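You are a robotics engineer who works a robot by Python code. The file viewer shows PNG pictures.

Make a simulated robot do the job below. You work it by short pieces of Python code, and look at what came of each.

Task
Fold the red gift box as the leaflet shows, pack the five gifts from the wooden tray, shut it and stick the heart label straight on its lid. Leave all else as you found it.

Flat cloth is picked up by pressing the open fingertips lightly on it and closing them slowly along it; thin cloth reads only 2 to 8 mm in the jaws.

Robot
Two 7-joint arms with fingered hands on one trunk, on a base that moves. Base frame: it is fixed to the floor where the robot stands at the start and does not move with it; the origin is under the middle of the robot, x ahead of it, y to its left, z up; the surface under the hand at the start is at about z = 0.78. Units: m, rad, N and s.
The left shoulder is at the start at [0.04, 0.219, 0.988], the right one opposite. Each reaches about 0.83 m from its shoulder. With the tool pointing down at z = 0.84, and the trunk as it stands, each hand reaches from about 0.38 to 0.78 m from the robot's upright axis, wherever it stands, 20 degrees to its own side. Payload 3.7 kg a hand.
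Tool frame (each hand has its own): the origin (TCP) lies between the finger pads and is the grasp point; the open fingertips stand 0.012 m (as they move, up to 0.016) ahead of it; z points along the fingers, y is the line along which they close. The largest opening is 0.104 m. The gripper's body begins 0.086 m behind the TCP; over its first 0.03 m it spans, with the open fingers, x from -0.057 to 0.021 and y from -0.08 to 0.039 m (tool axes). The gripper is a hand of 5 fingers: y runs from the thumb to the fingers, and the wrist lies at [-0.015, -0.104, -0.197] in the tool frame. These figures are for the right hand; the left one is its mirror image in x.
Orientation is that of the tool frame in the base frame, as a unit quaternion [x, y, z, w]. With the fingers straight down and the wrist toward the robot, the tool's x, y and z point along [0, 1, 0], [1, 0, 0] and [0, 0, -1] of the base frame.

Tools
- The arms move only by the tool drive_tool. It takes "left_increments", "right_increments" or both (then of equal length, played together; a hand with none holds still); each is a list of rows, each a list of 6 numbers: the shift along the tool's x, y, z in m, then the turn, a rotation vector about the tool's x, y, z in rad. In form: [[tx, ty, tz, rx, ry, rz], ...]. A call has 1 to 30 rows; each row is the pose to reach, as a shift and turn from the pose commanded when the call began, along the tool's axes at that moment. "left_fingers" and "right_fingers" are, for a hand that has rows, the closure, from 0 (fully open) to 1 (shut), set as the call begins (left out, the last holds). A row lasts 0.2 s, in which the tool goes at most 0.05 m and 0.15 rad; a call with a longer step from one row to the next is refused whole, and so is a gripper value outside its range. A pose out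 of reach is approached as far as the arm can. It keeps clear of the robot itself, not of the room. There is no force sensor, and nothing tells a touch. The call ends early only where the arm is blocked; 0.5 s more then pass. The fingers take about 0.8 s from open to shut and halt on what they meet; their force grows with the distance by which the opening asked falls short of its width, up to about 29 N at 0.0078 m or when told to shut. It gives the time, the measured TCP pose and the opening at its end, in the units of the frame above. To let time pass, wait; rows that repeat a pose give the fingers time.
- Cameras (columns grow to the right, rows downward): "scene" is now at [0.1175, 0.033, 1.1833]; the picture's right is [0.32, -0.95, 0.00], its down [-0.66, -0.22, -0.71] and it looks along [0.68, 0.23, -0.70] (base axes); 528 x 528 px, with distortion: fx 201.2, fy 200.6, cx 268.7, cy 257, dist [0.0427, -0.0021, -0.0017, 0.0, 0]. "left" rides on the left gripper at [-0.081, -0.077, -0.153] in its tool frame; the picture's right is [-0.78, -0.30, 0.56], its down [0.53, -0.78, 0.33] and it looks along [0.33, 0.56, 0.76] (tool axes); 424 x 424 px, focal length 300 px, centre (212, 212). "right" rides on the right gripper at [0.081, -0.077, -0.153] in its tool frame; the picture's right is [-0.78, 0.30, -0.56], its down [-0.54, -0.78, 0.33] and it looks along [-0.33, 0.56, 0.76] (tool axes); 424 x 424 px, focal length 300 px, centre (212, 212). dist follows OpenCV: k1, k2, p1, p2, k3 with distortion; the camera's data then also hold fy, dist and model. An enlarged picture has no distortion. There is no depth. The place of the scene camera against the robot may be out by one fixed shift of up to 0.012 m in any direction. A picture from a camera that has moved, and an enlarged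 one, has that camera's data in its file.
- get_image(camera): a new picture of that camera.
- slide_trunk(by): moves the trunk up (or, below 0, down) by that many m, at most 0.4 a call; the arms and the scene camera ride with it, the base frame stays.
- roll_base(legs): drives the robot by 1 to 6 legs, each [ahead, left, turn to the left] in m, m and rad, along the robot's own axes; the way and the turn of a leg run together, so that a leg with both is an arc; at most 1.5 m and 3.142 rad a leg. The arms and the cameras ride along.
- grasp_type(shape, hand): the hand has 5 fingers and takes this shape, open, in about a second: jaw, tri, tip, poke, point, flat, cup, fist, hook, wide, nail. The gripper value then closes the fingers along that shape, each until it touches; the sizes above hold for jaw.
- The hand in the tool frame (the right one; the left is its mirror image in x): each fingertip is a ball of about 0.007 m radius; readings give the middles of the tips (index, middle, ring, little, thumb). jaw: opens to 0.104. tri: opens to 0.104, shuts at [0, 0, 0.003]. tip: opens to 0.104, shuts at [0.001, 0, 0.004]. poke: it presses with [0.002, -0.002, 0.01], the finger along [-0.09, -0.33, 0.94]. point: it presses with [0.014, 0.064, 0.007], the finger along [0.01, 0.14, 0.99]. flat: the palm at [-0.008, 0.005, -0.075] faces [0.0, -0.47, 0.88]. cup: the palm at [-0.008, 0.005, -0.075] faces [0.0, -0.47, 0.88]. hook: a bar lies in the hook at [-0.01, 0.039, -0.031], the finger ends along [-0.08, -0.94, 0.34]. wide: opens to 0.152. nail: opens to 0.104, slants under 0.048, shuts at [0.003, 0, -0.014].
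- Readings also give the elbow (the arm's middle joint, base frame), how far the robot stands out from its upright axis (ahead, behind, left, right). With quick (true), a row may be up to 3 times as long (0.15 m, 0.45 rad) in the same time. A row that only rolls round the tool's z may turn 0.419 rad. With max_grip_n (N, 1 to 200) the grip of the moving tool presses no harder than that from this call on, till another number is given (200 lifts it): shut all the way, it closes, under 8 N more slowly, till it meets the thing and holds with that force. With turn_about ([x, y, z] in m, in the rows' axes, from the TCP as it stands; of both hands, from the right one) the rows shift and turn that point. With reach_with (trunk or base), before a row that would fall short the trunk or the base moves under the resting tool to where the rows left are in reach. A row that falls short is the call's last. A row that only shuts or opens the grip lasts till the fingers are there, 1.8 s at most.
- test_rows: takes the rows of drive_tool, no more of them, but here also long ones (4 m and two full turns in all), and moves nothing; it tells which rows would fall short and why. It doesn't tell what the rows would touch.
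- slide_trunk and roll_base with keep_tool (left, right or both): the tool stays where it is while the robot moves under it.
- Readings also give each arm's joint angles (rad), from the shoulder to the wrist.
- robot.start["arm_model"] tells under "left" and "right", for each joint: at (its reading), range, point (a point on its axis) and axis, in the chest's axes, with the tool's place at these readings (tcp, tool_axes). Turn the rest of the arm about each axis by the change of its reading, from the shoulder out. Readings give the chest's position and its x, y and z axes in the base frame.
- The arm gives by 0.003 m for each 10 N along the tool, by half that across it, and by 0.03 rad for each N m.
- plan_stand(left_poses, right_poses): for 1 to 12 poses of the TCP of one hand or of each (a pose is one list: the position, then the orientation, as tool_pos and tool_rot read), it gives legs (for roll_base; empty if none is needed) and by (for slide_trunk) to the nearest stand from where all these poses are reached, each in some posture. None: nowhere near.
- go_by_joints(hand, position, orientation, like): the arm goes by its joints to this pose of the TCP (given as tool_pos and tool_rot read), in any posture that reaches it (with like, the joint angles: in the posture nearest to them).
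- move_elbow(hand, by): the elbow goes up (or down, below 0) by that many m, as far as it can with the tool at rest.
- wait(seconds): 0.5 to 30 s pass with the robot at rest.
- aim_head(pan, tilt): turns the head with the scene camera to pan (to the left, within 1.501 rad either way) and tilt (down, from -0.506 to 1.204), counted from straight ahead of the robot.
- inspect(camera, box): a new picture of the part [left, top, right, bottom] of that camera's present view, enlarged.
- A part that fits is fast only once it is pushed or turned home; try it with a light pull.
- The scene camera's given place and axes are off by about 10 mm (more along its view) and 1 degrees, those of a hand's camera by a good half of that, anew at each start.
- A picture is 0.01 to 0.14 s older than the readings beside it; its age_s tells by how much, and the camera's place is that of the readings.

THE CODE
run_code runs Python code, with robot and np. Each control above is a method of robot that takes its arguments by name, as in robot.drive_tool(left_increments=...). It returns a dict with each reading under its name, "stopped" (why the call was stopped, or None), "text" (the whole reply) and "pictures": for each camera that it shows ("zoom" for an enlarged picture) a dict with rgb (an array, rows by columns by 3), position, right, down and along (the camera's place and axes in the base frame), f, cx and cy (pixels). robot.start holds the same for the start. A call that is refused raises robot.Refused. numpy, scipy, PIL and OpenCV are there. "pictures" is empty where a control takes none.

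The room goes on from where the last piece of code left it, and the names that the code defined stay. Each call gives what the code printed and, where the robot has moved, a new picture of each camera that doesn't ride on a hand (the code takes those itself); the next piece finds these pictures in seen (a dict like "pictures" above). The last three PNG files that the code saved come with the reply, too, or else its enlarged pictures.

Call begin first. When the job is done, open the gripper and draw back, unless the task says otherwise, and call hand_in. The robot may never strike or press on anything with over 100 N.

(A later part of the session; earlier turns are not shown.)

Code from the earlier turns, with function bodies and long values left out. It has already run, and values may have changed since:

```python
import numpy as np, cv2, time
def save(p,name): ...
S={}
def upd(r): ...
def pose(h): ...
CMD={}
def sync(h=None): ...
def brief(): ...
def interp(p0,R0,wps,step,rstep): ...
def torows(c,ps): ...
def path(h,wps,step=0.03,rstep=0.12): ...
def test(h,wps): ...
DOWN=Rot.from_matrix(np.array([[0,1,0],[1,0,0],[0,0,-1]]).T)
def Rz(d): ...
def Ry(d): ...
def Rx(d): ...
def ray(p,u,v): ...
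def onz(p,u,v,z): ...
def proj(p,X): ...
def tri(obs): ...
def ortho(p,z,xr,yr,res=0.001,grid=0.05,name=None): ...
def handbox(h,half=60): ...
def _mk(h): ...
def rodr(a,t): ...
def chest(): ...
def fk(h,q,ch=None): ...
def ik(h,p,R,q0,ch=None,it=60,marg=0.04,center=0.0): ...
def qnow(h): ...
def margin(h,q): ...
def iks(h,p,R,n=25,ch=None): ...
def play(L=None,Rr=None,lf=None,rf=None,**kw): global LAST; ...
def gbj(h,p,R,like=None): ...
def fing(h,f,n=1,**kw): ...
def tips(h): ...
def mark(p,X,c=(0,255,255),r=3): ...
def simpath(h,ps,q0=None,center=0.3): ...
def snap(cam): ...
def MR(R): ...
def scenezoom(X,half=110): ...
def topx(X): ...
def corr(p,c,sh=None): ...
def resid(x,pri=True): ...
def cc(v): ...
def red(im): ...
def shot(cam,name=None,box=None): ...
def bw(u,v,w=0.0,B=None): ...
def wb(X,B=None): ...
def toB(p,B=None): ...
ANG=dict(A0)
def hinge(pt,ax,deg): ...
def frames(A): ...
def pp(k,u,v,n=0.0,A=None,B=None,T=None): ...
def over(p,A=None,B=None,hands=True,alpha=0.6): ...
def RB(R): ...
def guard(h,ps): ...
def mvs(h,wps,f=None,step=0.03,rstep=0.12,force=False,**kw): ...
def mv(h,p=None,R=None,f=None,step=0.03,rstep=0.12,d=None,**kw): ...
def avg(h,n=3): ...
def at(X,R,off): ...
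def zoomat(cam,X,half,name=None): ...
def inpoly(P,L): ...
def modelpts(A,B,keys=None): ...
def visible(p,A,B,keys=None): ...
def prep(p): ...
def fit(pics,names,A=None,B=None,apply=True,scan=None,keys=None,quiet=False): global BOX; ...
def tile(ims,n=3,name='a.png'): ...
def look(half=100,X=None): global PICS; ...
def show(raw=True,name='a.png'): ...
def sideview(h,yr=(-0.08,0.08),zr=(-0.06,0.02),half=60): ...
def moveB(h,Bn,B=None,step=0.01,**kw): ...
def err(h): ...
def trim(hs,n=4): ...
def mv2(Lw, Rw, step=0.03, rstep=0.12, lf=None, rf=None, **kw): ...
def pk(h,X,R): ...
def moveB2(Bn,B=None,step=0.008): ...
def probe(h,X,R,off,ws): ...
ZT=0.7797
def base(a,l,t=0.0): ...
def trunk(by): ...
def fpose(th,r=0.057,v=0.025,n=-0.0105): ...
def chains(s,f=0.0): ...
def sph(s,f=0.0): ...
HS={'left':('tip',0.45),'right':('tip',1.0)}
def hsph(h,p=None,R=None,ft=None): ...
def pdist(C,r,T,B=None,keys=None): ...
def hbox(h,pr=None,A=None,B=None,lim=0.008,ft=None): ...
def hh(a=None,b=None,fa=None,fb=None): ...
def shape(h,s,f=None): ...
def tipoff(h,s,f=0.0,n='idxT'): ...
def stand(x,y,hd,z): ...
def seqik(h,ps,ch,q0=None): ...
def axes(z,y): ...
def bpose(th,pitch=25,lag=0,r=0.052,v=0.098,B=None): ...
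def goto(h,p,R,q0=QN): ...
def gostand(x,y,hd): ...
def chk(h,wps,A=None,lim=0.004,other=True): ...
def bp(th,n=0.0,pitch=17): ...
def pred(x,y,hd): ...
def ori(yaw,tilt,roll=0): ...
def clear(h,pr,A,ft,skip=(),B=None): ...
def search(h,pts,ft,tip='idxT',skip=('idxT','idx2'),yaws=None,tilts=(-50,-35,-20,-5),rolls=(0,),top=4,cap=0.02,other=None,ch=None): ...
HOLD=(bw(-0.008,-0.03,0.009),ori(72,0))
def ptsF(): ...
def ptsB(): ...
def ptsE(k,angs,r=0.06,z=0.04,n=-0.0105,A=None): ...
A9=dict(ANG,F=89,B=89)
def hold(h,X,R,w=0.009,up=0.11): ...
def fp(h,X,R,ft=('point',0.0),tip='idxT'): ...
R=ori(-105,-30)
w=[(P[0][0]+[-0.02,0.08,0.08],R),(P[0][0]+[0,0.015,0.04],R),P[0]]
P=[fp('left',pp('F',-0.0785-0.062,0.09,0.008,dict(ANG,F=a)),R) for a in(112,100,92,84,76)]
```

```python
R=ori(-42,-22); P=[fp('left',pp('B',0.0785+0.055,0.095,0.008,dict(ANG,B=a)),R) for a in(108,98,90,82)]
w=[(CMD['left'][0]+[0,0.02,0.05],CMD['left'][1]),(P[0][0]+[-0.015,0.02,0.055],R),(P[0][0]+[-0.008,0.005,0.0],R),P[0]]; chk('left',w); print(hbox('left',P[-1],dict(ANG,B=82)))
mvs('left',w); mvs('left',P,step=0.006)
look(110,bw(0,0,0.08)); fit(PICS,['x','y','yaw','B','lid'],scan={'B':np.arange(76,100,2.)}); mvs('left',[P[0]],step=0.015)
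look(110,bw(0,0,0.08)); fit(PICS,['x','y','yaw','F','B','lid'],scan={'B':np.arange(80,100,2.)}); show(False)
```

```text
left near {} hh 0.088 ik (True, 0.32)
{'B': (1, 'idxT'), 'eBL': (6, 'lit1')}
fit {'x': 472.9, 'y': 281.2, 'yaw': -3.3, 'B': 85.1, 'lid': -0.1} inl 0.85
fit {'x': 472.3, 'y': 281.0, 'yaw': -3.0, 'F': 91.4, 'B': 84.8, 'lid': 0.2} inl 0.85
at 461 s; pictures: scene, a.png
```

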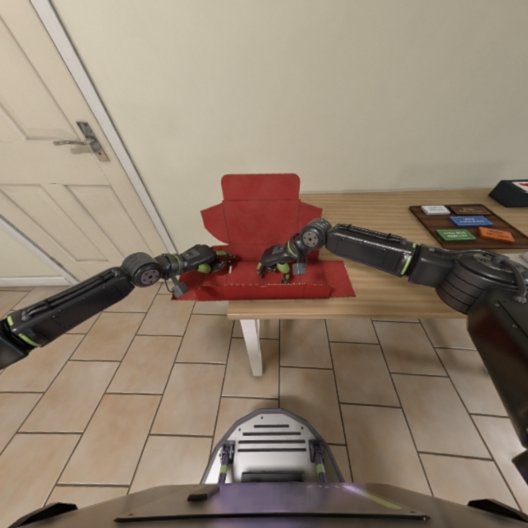

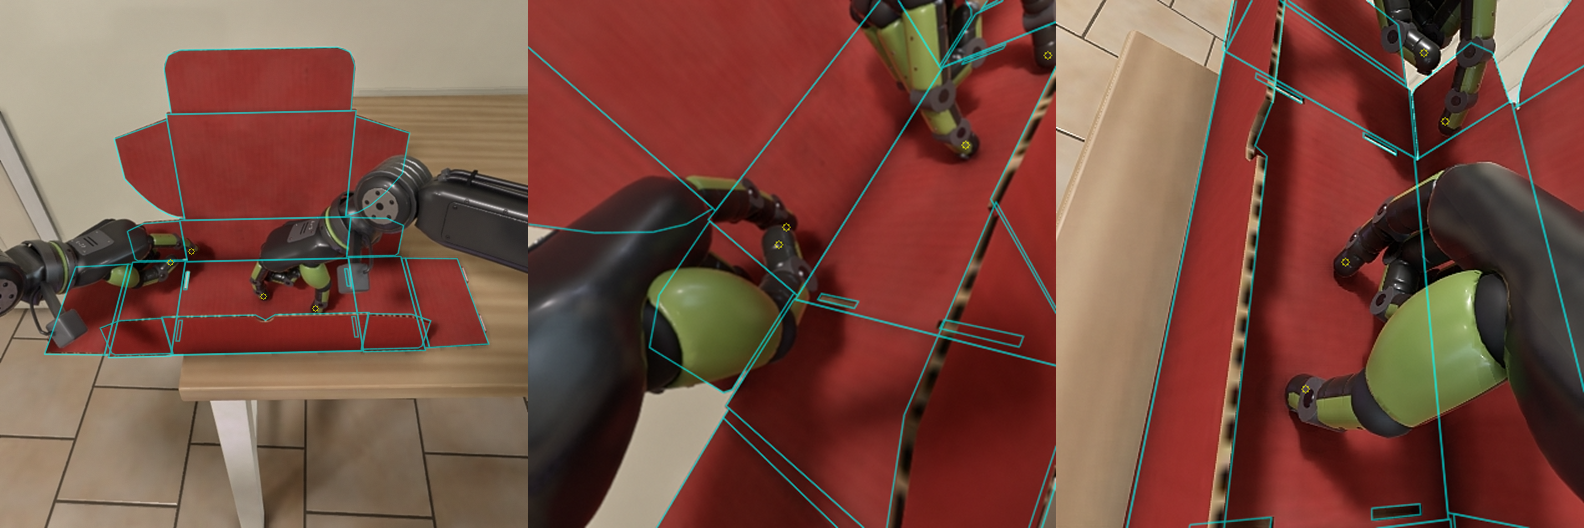

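```python
def earP(k,a,n=-0.0105,r=0.058,z=0.042,A=None):
    s=1 if k[2]=='L' else -1; f=1 if k[1]=='B' else -1; h='left' if s>0 else 'right'
    R=ori(s*((-112+0.38*a) if f>0 else (-48-0.38*a)),-22 if f>0 else -30)
    return fp(h,pp(k,f*(0.0785+z),s*(0.117+r),n,dict(A or ANG,**{k:a})),R)
k='eBL'
for a in(0,20,40,60,90,115): print(a,hbox('left',earP(k,a),dict(ANG,**{k:a})),hh(earP(k,a)))
p0,R0=earP(k,0,-0.018)
w=[(CMD['left'][0]+[-0.02,0.03,0.03],CMD['left'][1]),(CMD['left'][0]+[-0.02,0.14,0.04],CMD['left'][1]),(p0+[0,0.06,0.02],R0),(p0,R0)]; chk('left',w); print(simpath('left',path('left',w+[earP(k,a) for a in range(0,116,5)])))
```

```text
0 {'eBL': (1, 'idxT')} 0.181
20 {'eBL': (1, 'idxT')} 0.172
40 {'eBL': (1, 'idxT')} 0.159
60 {'eBL': (1, 'idxT')} 0.142
90 {'eBL': (0, 'idxT')} 0.112
115 {'eBL': (0, 'idxT')} 0.088
left near {} hh 0.097 ik (False, 19)
(False, 12, array([ 1.2063,  0.5374, -0.691 ,  0.3749,  1.8301, -1.7034, -1.7431]))
at 461 s; pictures: none, as the robot has not moved
```

```python
def earP(k,a,n=-0.0105,r=0.060,z=0.042,A=None):
    s=1 if k[2]=='L' else -1; f=1 if k[1]=='B' else -1; h='left' if s>0 else 'right'
    R=ori(s*((-92+0.2*a) if f>0 else (-48-0.38*a)),-12 if f>0 else -30)
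    return fp(h,pp(k,f*(0.0785+z),s*(0.117+r),n,dict(A or ANG,**{k:a})),R)
for a in(0,20,40,60,90,115): print(a,hbox('left',earP(k,a),dict(ANG,**{k:a})),hh(earP(k,a)))
p0,R0=earP(k,0,-0.018)
w=[(CMD['left'][0]+[-0.02,0.03,0.03],CMD['left'][1]),(CMD['left'][0]+[-0.02,0.14,0.04],CMD['left'][1]),(p0+[0,0.05,0.01],R0),(p0,R0)]; chk('left',w); ok=simpath('left',path('left',w+[earP(k,a) for a in range(0,116,5)])); print(ok)
```

```text
0 {'eBL': (1, 'idxT')} 0.182
20 {'eBL': (0, 'idxT')} 0.173
40 {'eBL': (1, 'idxT')} 0.16
60 {'eBL': (0, 'idxT')} 0.143
90 {'eBL': (0, 'idxT')} 0.112
115 {'eBL': (1, 'idxT')} 0.087
left near {} hh 0.097 ik (False, 18)
(False, 12, array([ 1.2558,  0.5115, -0.7919,  0.3749,  1.7572, -1.6324, -1.7159]))
at 461 s; pictures: none, as the robot has not moved
```

```python
mvs('left',w[:2]); mv('right',d=[0,0,0.02])
def basek(a,l,t=0.0,k='both'):
    r=upd(robot.roll_base(legs=[[a,l,t]],keep_tool=k)); sync(); print('base',r['stopped'],S['robot x, y, heading'])
def trunkk(by,k='both'):
    r=upd(robot.slide_trunk(by=by,keep_tool=k)); sync(); print('trunk',r['stopped'],S['chest position'])
basek(0.065,0.0); trunkk(-0.07); brief()
look(135,bw(0,0,0.08)); fit(PICS,['x','y','yaw','F','B','lid'])
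p0,R0=earP(k,0,-0.018); w=[(p0+[0,0.05,0.01],R0),(p0,R0)]
chk('left',w); ok=simpath('left',path('left',w+[earP(k,a) for a in range(0,116,5)])); print(ok)
```

```text
base None [0.0066, 0.2918, -0.059]
trunk None [0.0105, 0.2911, 1.034]
t=467.9 
 left: p=[0.4781 0.5683 0.8499] z=[ 0.27 -0.27 -0.93] y=[ 0.65 -0.66  0.38] err=[0. 0. 0.]mm 0.0deg w=0.0959 el=[0.1029, 0.8193, 1.0275]
 right: p=[0.4633 0.2499 0.8103] z=[ 0. -0. -1.] y=[0.36 0.93 0.  ] err=[0. 0. 0.]mm 0.0deg w=0.0573 el=[0.2958, -0.1141, 1.0041]
fit {'x': 472.4, 'y': 281.2, 'yaw': -3.0, 'F': 91.2, 'B': 82.7, 'lid': 3.3} inl 0.9
left near {} hh 0.187 ik (True, 0.24)
(True, 0.24, array([ 0.866 ,  0.9609, -0.7553,  1.7823,  1.7077, -1.1217, -0.6292]))
at 468 s; pictures: scene, 644_zoom.png
```

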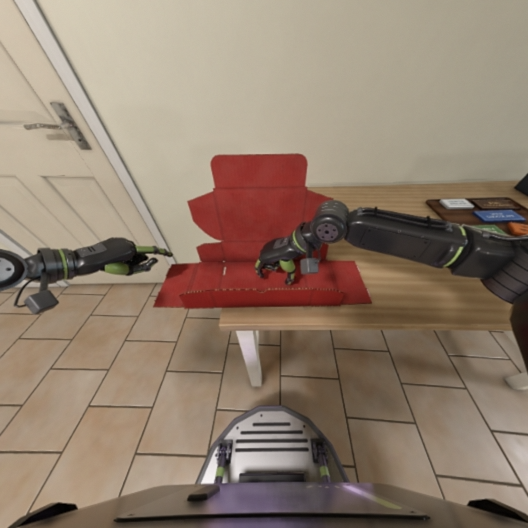

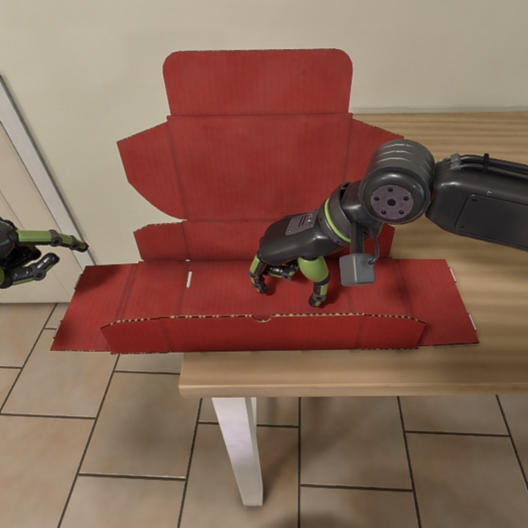

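```python
ANG['B']=85; ANG['lid']=0
trim('right',2); mv('right',np.r_[CMD['right'][0][:2],ZT+0.0105],step=0.008); print(err('right'))
p0,R0=earP(k,0,-0.018); mvs('left',[(p0+[0,0.05,0.01],R0),(p0,R0)]); trim('left',2)
mvs('left',[earP(k,a,A=dict(ANG,B=85+4*min(a,30)/30)) for a in range(0,116,7)]+[earP(k,115,A=dict(ANG,B=89))],step=0.012)
ANG[k]=112; look(135,bw(0,0,0.08)); fit(PICS,['x','y','yaw','B','lid',k],scan={'B':np.arange(80,100,2.),k:np.arange(90,125,3.)}); P_=[over(p) for p in PICS]
upd(robot.wait(seconds=3))
mvs('left',[earP(k,a) for a in range(105,59,-9)],step=0.015)
look(135,bw(0,0,0.08)); fit(PICS,['x','y','yaw','B','lid',k],scan={k:np.arange(60,115,3.)}); tile([over(p) for p in PICS]+P_)
```

```text
[ 1.5 -0.2  5.7]
fit {'x': 473.0, 'y': 282.6, 'yaw': -3.0, 'B': 90.3, 'lid': 2.2, 'eBL': 114.4} inl 0.83
fit {'x': 473.2, 'y': 283.2, 'yaw': -2.9, 'B': 90.1, 'lid': 2.0, 'eBL': 86.0} inl 0.81
at 482 s; pictures: scene, a.png
```

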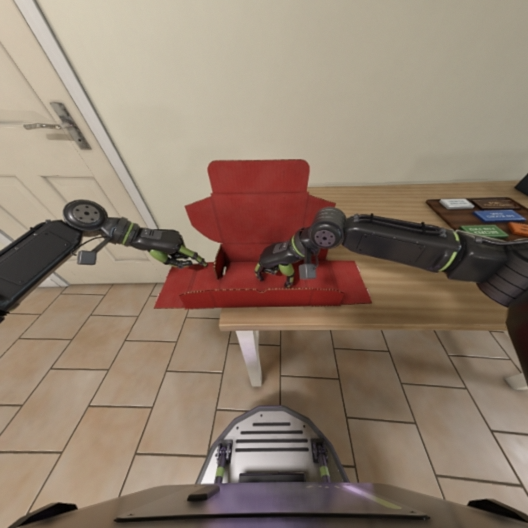

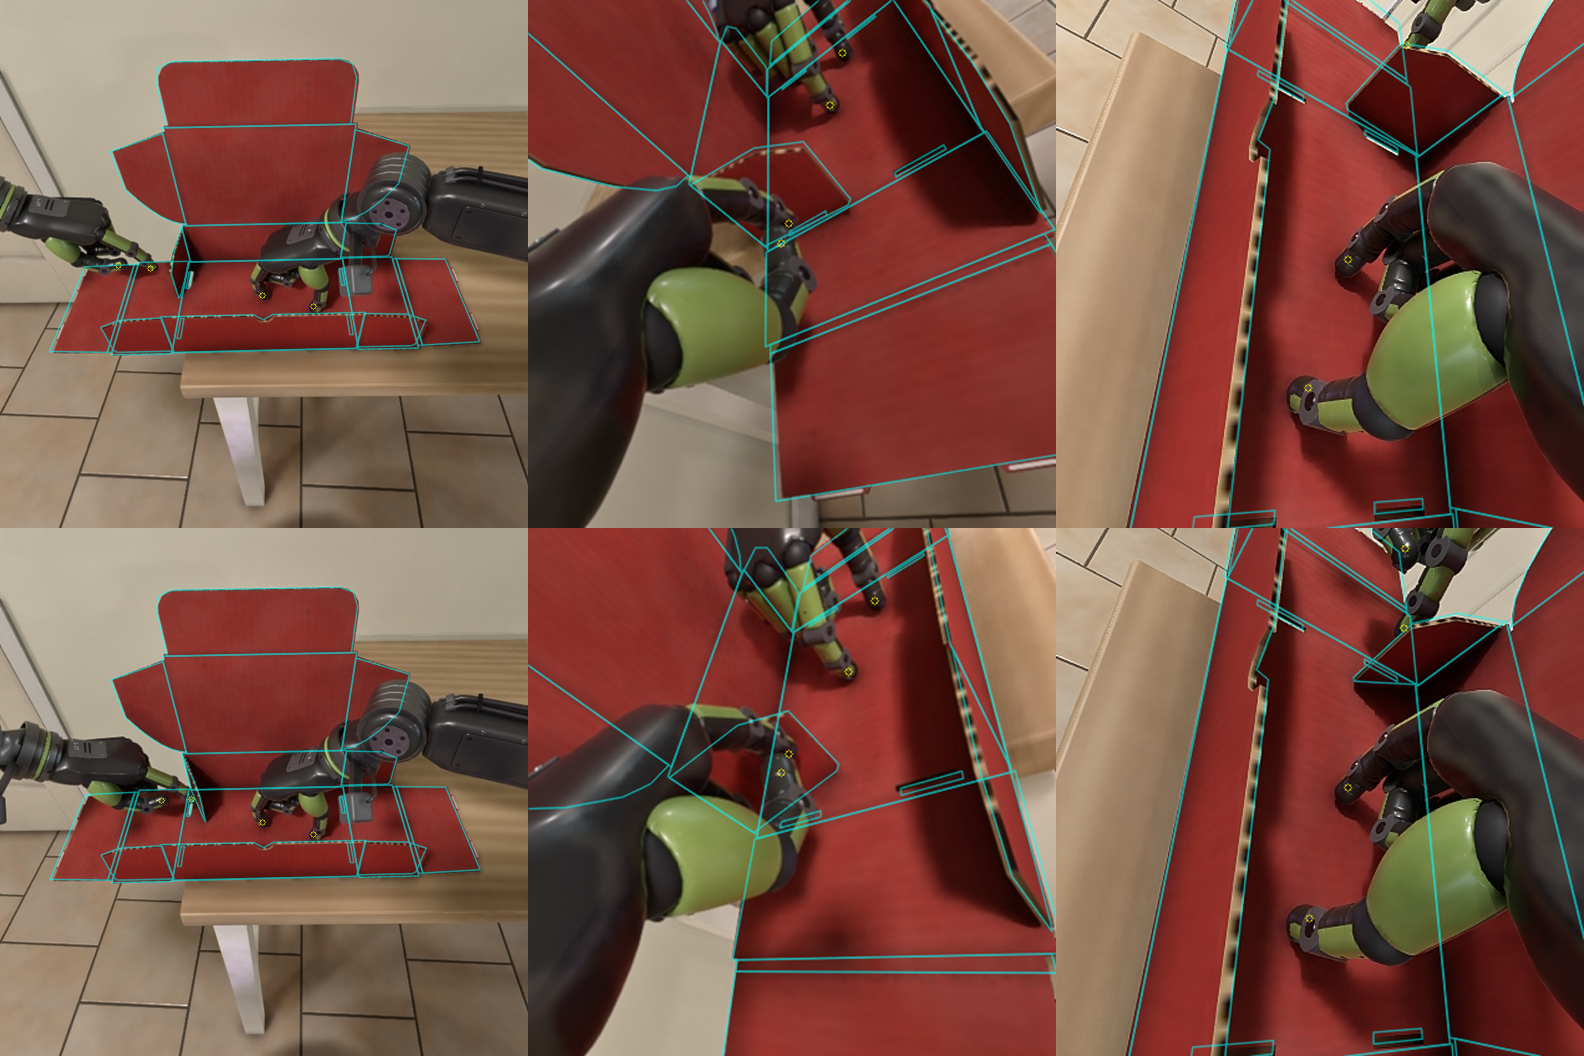

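```python
k='eFL'
for a in(0,20,40,60,90,115): print(a,hbox('left',earP(k,a),dict(ANG,**{k:a})),hh(earP(k,a)))
p0,R0=earP(k,0,-0.02)
w=[(CMD['left'][0]+[0,0.06,0.02],CMD['left'][1]),(p0+[0.0,0.06,0.04],R0),(p0+[-0.0,0.02,0],R0),(p0,R0)]; bad=chk('left',w); ok=simpath('left',path('left',w+[earP(k,a) for a in range(0,116,5)])); print(ok)
assert not bad and ok[0]
mvs('left',w); trim('left',2)
mvs('left',[earP(k,a) for a in range(0,116,7)]+[earP(k,116)],step=0.012)
ANG[k]=112; look(135,bw(0,0,0.08)); fit(PICS,['x','y','yaw','F',k],scan={k:np.arange(90,125,3.)}); P_=[over(p) for p in PICS]
upd(robot.wait(seconds=3))
mvs('left',[earP(k,a) for a in range(105,59,-9)],step=0.015)
look(135,bw(0,0,0.08)); fit(PICS,['x','y','yaw','F','eBL',k],scan={k:np.arange(60,115,3.)}); tile([over(p) for p in PICS]+P_)
```

```text
0 {'eFL': (1, 'idxT')} 0.181
20 {'eFL': (1, 'idxT')} 0.173
40 {'eFL': (1, 'idxT')} 0.16
60 {'eFL': (1, 'idxT')} 0.143
90 {'eFL': (1, 'idxT')} 0.112
115 {'eFL': (1, 'idxT')} 0.087
left near {} hh 0.154 ik (True, 0.04)
(True, 0.04, array([ 0.6295,  0.7335, -0.4318,  1.4836,  1.9857, -1.456 , -1.237 ]))
fit {'x': 485.6, 'y': 257.7, 'yaw': -15.4, 'F': 80.3, 'eFL': 109.2} inl 0.7
fit {'x': 496.5, 'y': 240.8, 'yaw': -26.2, 'F': 80.4, 'eBL': 85.2, 'eFL': 55.0} inl 0.74
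at 497 s; pictures: scene, a.png
```

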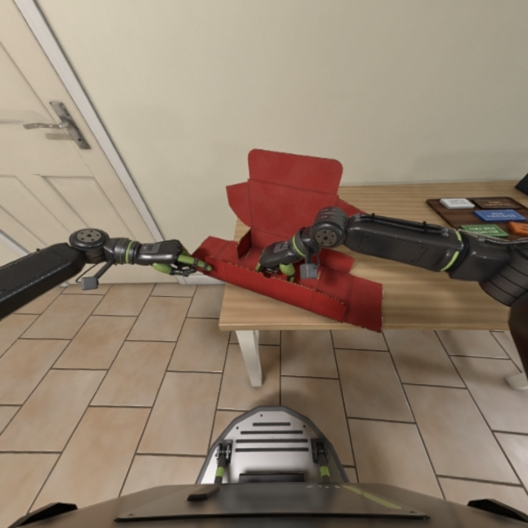

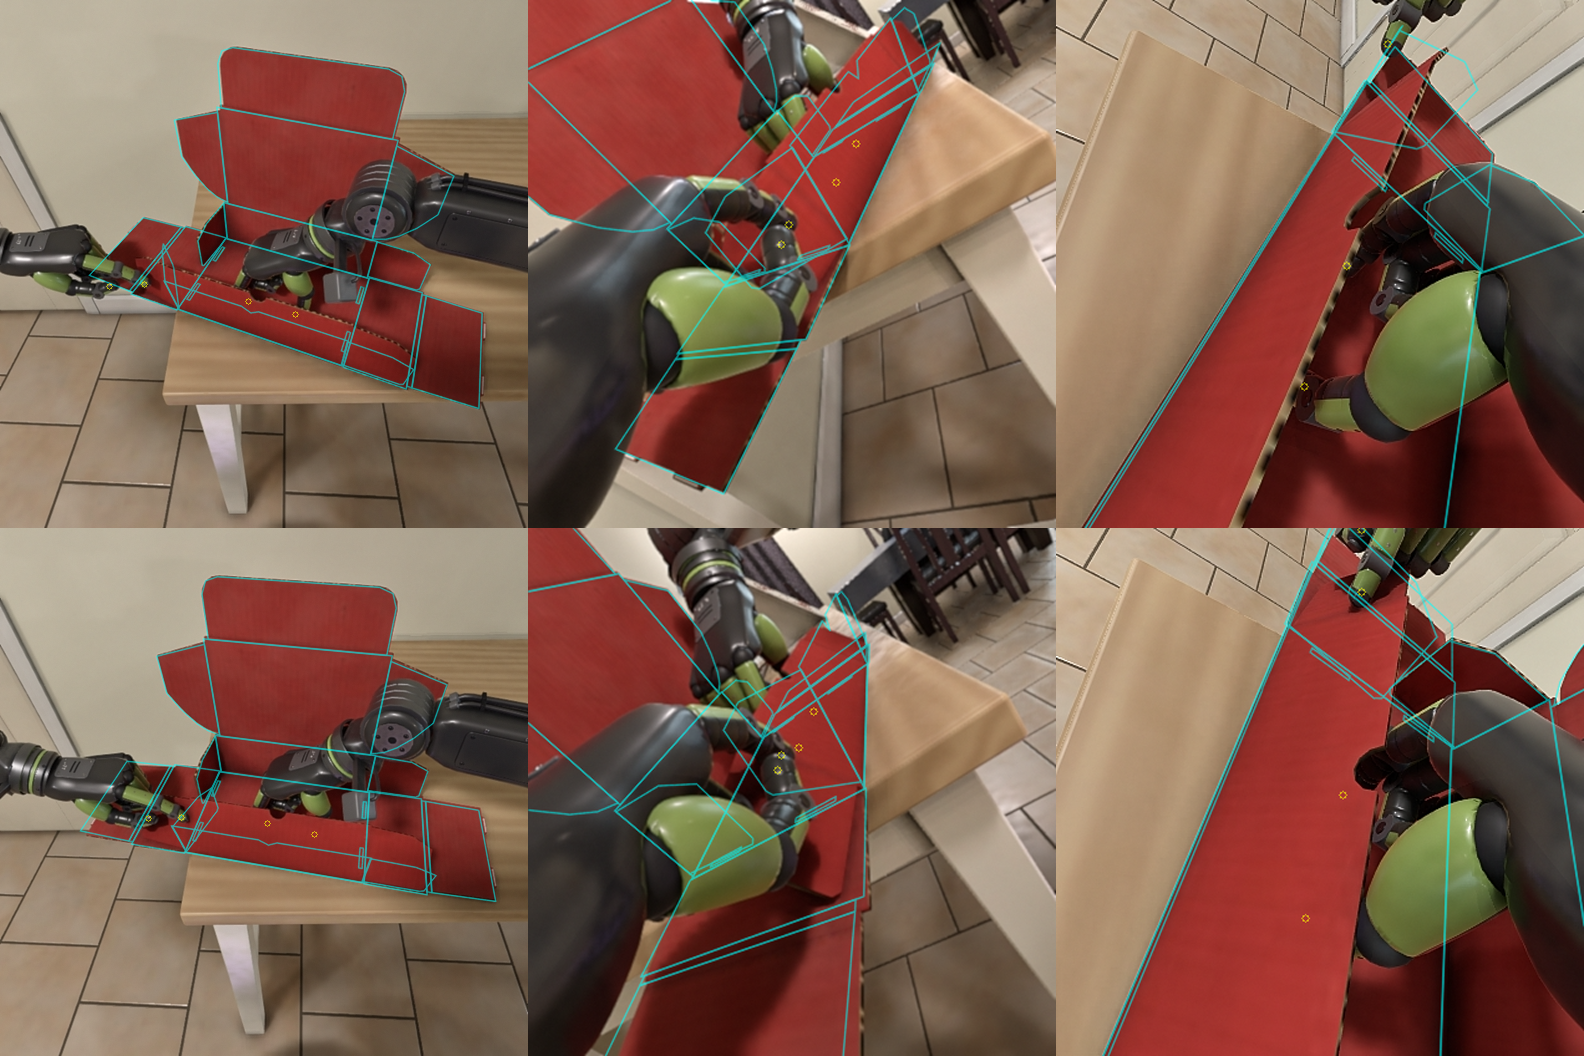

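```python
mv('left',d=[-0.04,0.02,0.01],step=0.015); mv('left',d=[0,0.03,0.10])
ANG['eFL']=0; ANG['F']=105
look(135,bw(0,0,0.08)); fit(PICS,['x','y','yaw','F','eFL','eBL','B','lid'],scan={'F':np.arange(85,135,3.),'eFL':np.arange(-10,60,4.)}); brief(); show()
```

```text
fit {'x': 496.1, 'y': 241.7, 'yaw': -26.5, 'F': 97.7, 'eFL': 10.6, 'eBL': 85.7, 'B': 88.6, 'lid': 2.9} inl 0.86
t=500.1 
 left: p=[0.4604 0.5268 0.9106] z=[ 0.03 -0.5  -0.87] y=[ 0.05 -0.87  0.5 ] err=[ 0.9  0.9 -0.9]mm 0.3deg w=0.0959 el=[0.183, 0.8002, 1.0058]
 right: p=[0.4625 0.2511 0.794 ] z=[ 0. -0. -1.] y=[0.36 0.93 0.  ] err=[ 0.2 -1.2  3.8]mm 0.2deg w=0.0574 el=[0.2928, -0.1103, 0.9967]
at 500 s; pictures: scene, a.png
```

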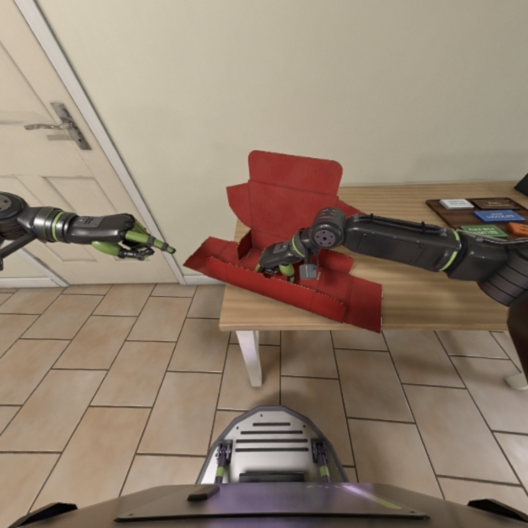

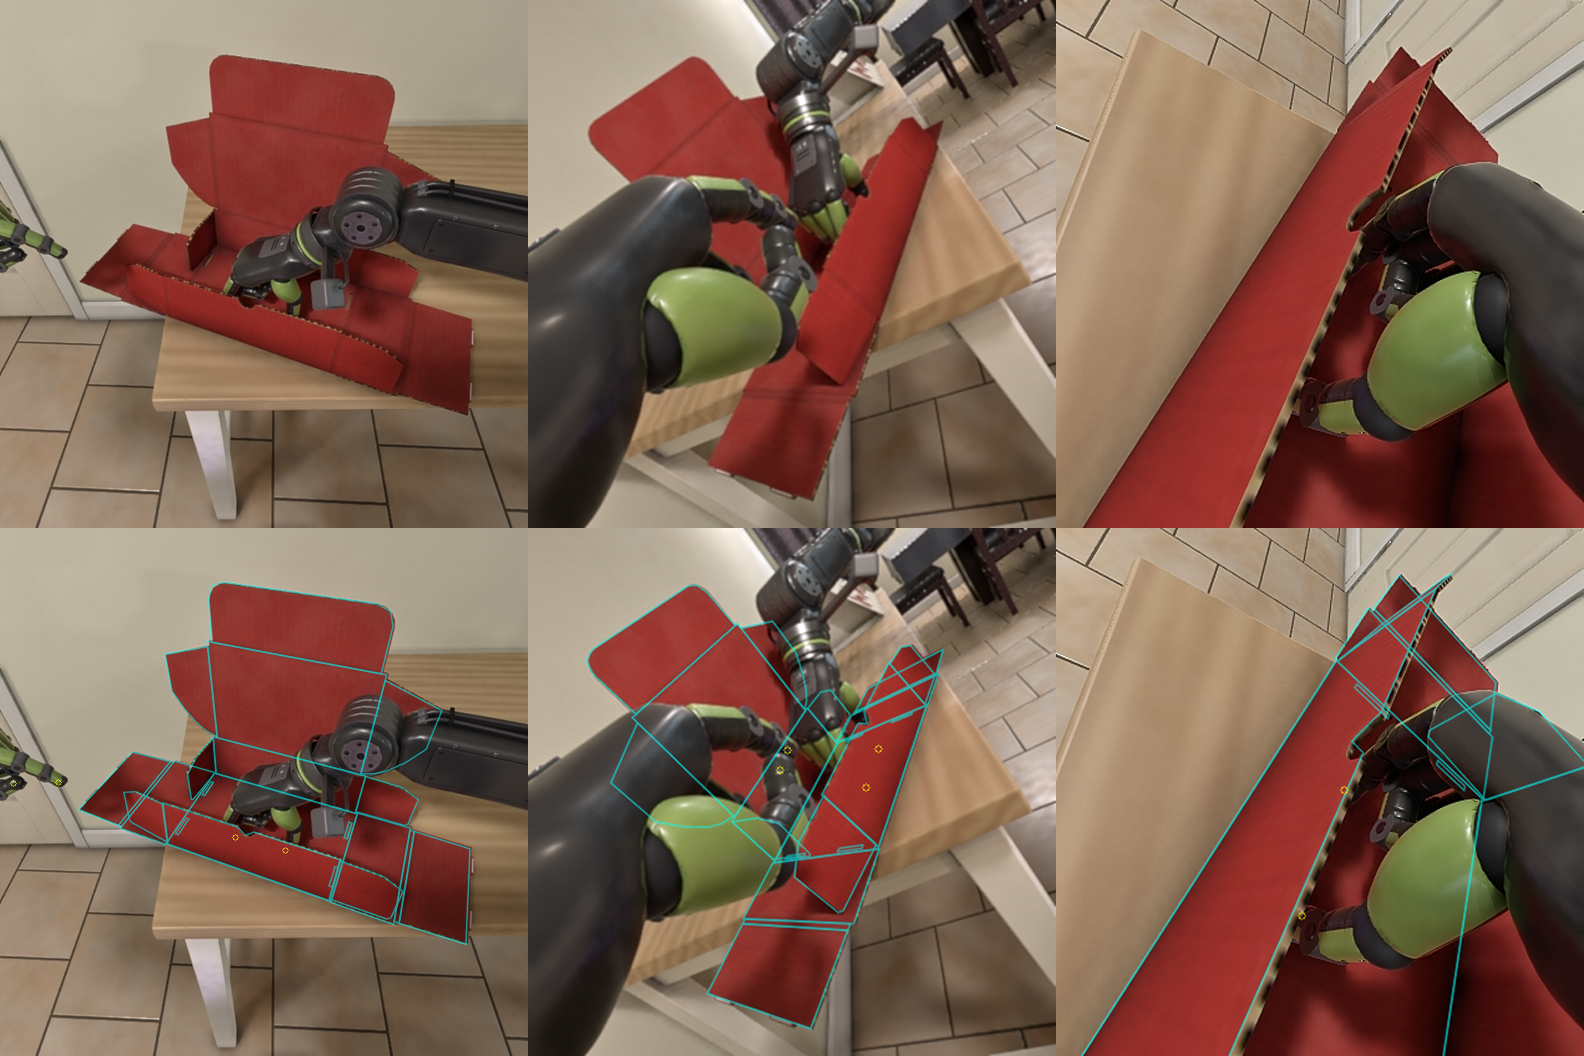

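```python
mv('right',d=[0,0,0.11],step=0.02); w=[([0.36,0.02,0.98],Rz(35)*Ry(-15)*DOWN)]; chk('right',w); mvs('right',w)
shape('right','point'); shape('left','jaw',0.5)
def pinch(h,v,f=0.5,N=29,depth=0.021,tilt=-3):
    R=ori(0,tilt); G=pp('F',-0.156+depth,v,-0.0015)
    w=[(G+[0,0,0.075],R)]; bad=chk(h,w+[(G,R)]); assert not [k for k in bad if k!='F'],bad
    mvs(h,w); trim(h,2); mv(h,G,step=0.015); fing(h,1.0,2,max_grip_n=N); HS[h]=('jaw',1.0); print('pinch',err(h),S[h+'_grip_width'])
mv('left',d=[-0.05,0,0.04])
look(135,bw(0,0,0.08)); fit(PICS,['x','y','yaw','F','eFL','B','lid'])
pinch('left',-0.04)
look(135,bw(0,0,0.08)); fit(PICS,['x','y','yaw','F','eFL','B','lid']); brief(); show(False)
```

```text
right near {} hh 0.184 ik (True, 0.18)
fit {'x': 495.8, 'y': 241.0, 'yaw': -26.4, 'F': 98.7, 'eFL': 5.9, 'B': 91.1, 'lid': -0.6} inl 0.94
left near {} hh 0.135 ik (True, 0.2)
pinch [-0.3  0.6 -0.8] 0.0001
fit {'x': 499.6, 'y': 248.9, 'yaw': -18.6, 'F': 90.7, 'eFL': -4.7, 'B': 92.4, 'lid': -2.1} inl 0.88
t=518.2 
 left: p=[0.4137 0.2376 0.8378] z=[ 0.05 -0.02 -1.  ] y=[ 0.89 -0.45  0.05] err=[-0.3  0.6 -0.8]mm 0.6deg w=0.0001 el=[0.3682, 0.5916, 1.031]
 right: p=[0.3591 0.0159 0.9788] z=[ 0.21  0.15 -0.96] y=[0.79 0.55 0.26] err=[-0.9 -4.1 -1.2]mm 0.3deg w=0.0961 el=[0.0208, -0.2475, 1.0425]
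at 518 s; pictures: scene, a.png
```

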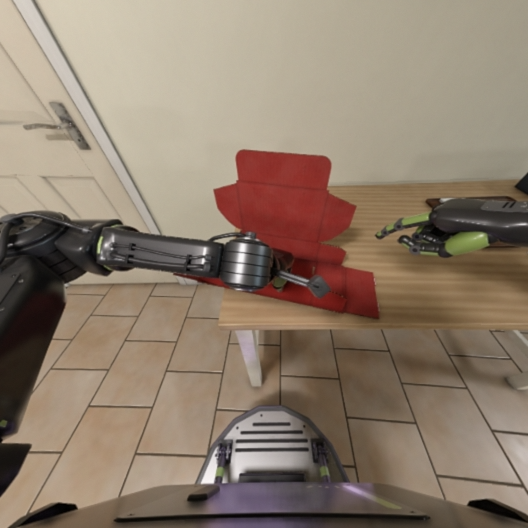

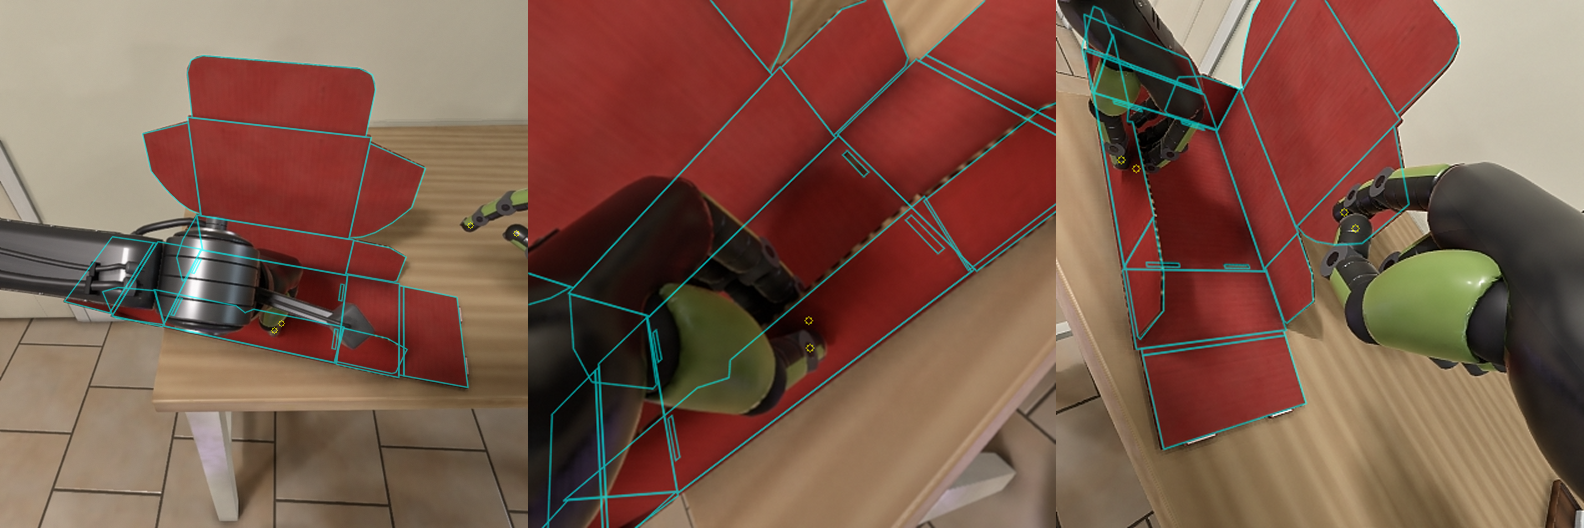

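```python
Bh=[0.470,0.255,-2.0]
moveB('left',Bh,step=0.01); BOX=list(Bh)
fing('left',0.5,2,max_grip_n=200); HS['left']=('jaw',0.5); mv('left',d=[0,0,0.08])
mv('left',[0.40,0.42,0.99],Rz(-60)*DOWN); shape('left','tip',0.25)
ANG['eFL']=5
look(135,bw(0,0,0.08)); fit(PICS,['x','y','yaw']); fit(PICS,['x','y','yaw','F','eFL','eFR','eBL','B','lid']); show(False)
def propP(h,lean,w=0.0,u=-0.059,v=0.0):
    R=RB(Ry(lean)*Rz(-90 if h=='left' else 90)*DOWN); return (at(bw(u,v,0.0098+w),R,[0,0,0.0035]),R)
for lean,F in((15,ANG['F']),(0,90),(-4,90),(-8,90)): print(lean,hbox('left',propP('left',lean),dict(ANG,F=F),lim=0.012),seqik('left',[propP('left',lean)],None)[0])
```

```text
fit {'x': 467.7, 'y': 255.1, 'yaw': -2.2} inl 0.87
fit {'x': 465.2, 'y': 255.7, 'yaw': -2.4, 'F': 94.9, 'eFL': 6.2, 'eFR': -3.3, 'eBL': 85.1, 'B': 90.2, 'lid': 0.3} inl 0.89
15 {'base': (0, 'idxT'), 'F': (12, 'idxT'), 'table': (3, 'idxT')} 0.7378698460771949
0 {'base': (0, 'idxT'), 'F': (5, 'th0'), 'table': (3, 'idxT')} 0.6386954648146899
-4 {'base': (0, 'idxT'), 'F': (0, 'th0'), 'table': (3, 'idxT')} 0.582684572743378
-8 {'base': (0, 'idxT'), 'F': (-5, 'th0'), 'table': (3, 'idxT')} 0.5285391164198323
at 527 s; pictures: scene, a.png
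```

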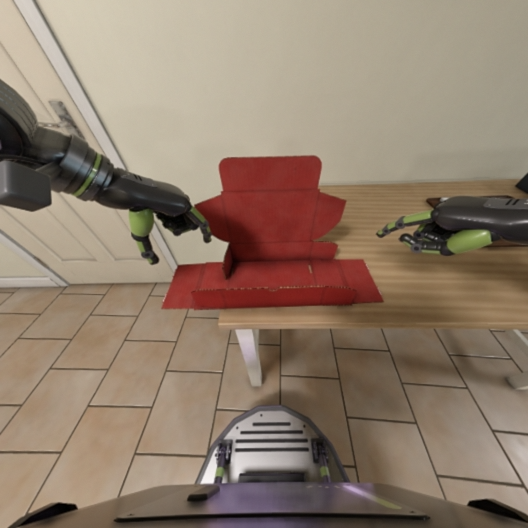

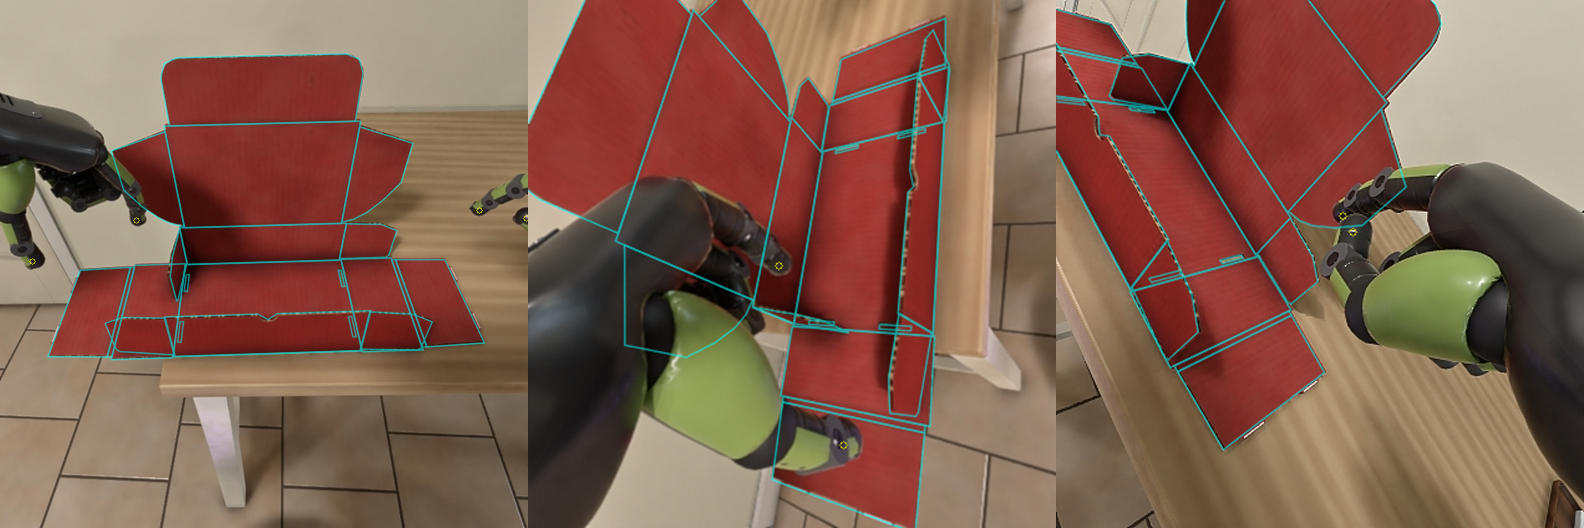

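```python
def prop(h,lean=-7,press=-0.0055,v=0.0):
    p,R=propP(h,10,v=v); up=-R.as_matrix()[:,2]
    w=[(p+up*0.11,R),(p+up*0.02,R)]; bad=chk(h,w); assert not bad,bad
    mvs(h,w); trim(h,2); mvs(h,[propP(h,10,press,v=v)],step=0.008); print(err(h))
    mvs(h,[propP(h,l,press,v=v) for l in np.linspace(10,lean,5)[1:]]); print(err(h))
prop('left')
look(135,bw(0,0,0.08)); fit(PICS,['x','y','yaw','F','B'],scan={'F':np.arange(80,100,2.)})
def earP(k,a,n=-0.0105,r=0.060,z=None,A=None):
    s=1 if k[2]=='L' else -1; f=1 if k[1]=='B' else -1; h='left' if s>0 else 'right'; z=z or (0.042 if f>0 else 0.033)
    R=ori(s*((-92+0.2*a) if f>0 else (-52-0.36*a)),-12 if f>0 else -20)
    return fp(h,pp(k,f*(0.0785+z),s*(0.117+r),n,dict(A or ANG,**{k:a})),R)
k='eFR'
for a in(0,20,40,60,90,115): print(a,hbox('right',earP(k,a),dict(ANG,**{k:a})),hh(None,earP(k,a)))
p0,R0=earP(k,0,-0.024)
w=[(p0+[-0.0,-0.05,0.08],R0),(p0+[-0.0,-0.01,0.01],R0),(p0,R0)]; bad=chk('right',w); ok=simpath('right',path('right',w+[earP(k,a) for a in range(0,116,5)])); print(ok)
assert not bad and ok[0]
mvs('right',w); trim('right',2)
mvs('right',[earP(k,a) for a in range(0,36,7)],step=0.01)
ANG[k]=30; look(135,bw(0,0,0.08)); fit(PICS,['x','y','yaw','F',k],scan={'F':np.arange(80,104,2.),k:np.arange(0,45,3.)}); show()
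```

```text
left near {} hh 0.144 ik (True, 0.43)
[1.3 0.3 6.6]
[-0.  -0.9  7.8]
fit {'x': 466.3, 'y': 256.2, 'yaw': -2.3, 'F': 82.7, 'B': 90.4} inl 0.91
0 {'eFR': (0, 'idx2')} 0.123
20 {'eFR': (1, 'idxT')} 0.12
40 {'eFR': (1, 'idxT')} 0.113
60 {'eFR': (1, 'idxT')} 0.103
90 {'eFR': (0, 'idxT')} 0.081
115 {'eFR': (0, 'idxT')} 0.058
right near {} hh 0.126 ik (True, 0.18)
(True, 0.18, array([ 0.8416,  0.8048, -0.6898,  1.5393,  1.9766, -1.4199, -1.1491]))
fit {'x': 466.8, 'y': 255.5, 'yaw': -2.4, 'F': 82.6, 'eFR': 30.2} inl 0.89
at 539 s; pictures: scene, a.png
```

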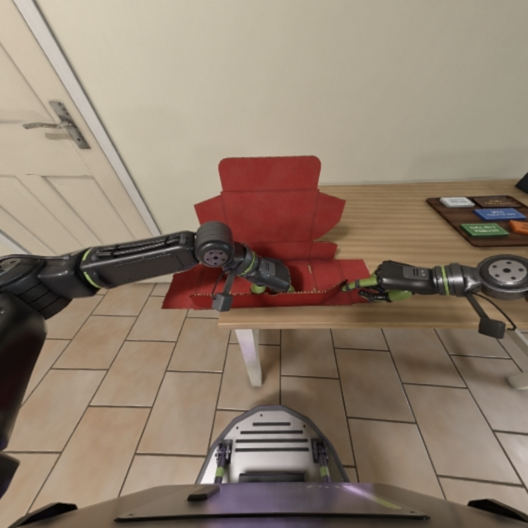

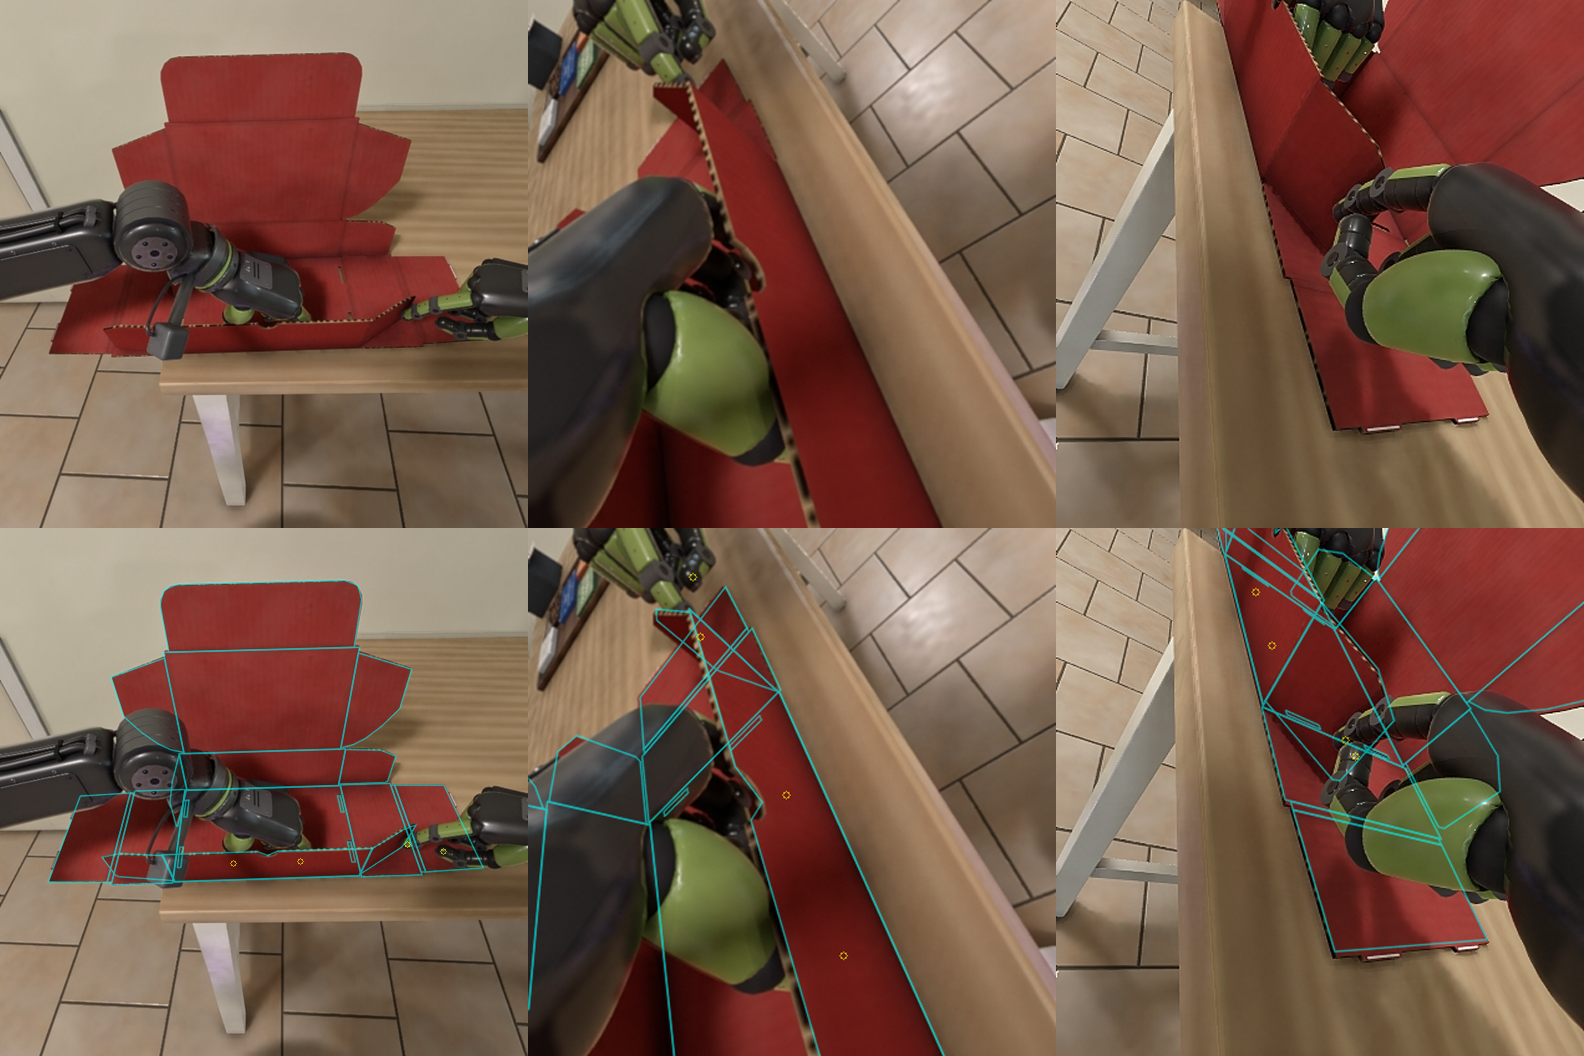

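```python
def earfold(k,a0,stages=(75,118),hold=3):
    h='left' if k[2]=='L' else 'right'; a=a0; wall=k[1]
    for b in stages:
        mvs(h,[earP(k,t) for t in np.linspace(a,b,int((b-a)/7)+2)[1:]],step=0.012); a=b
        B1=list(BOX); ANG[k]=b-4; look(135,bw(0,0,0.08)); fit(PICS,['x','y','yaw',wall,k],scan={k:np.arange(b-24,b+8,3.)})
        if abs(BOX[2]-B1[2])>2 or np.hypot(BOX[0]-B1[0],BOX[1]-B1[1])>0.005 or ANG[k]<b-15: show(); raise RuntimeError('box moved or ear lags')
    P_=[over(p) for p in PICS]; upd(robot.wait(seconds=hold))
    mvs(h,[earP(k,t) for t in range(int(a)-9,66,-9)],step=0.015)
    look(135,bw(0,0,0.08)); fit(PICS,['x','y','yaw',wall,k],scan={k:np.arange(66,115,3.)}); tile([over(p) for p in PICS]+P_)
earfold('eFR',35)
```

```text
fit {'x': 466.7, 'y': 254.9, 'yaw': -2.4, 'F': 82.5, 'eFR': 64.0} inl 0.87
fit {'x': 466.5, 'y': 255.0, 'yaw': -2.4, 'F': 82.6, 'eFR': 116.2} inl 0.88
fit {'x': 466.0, 'y': 255.6, 'yaw': -2.4, 'F': 82.9, 'eFR': 84.7} inl 0.89
at 548 s; pictures: scene, a.png
```

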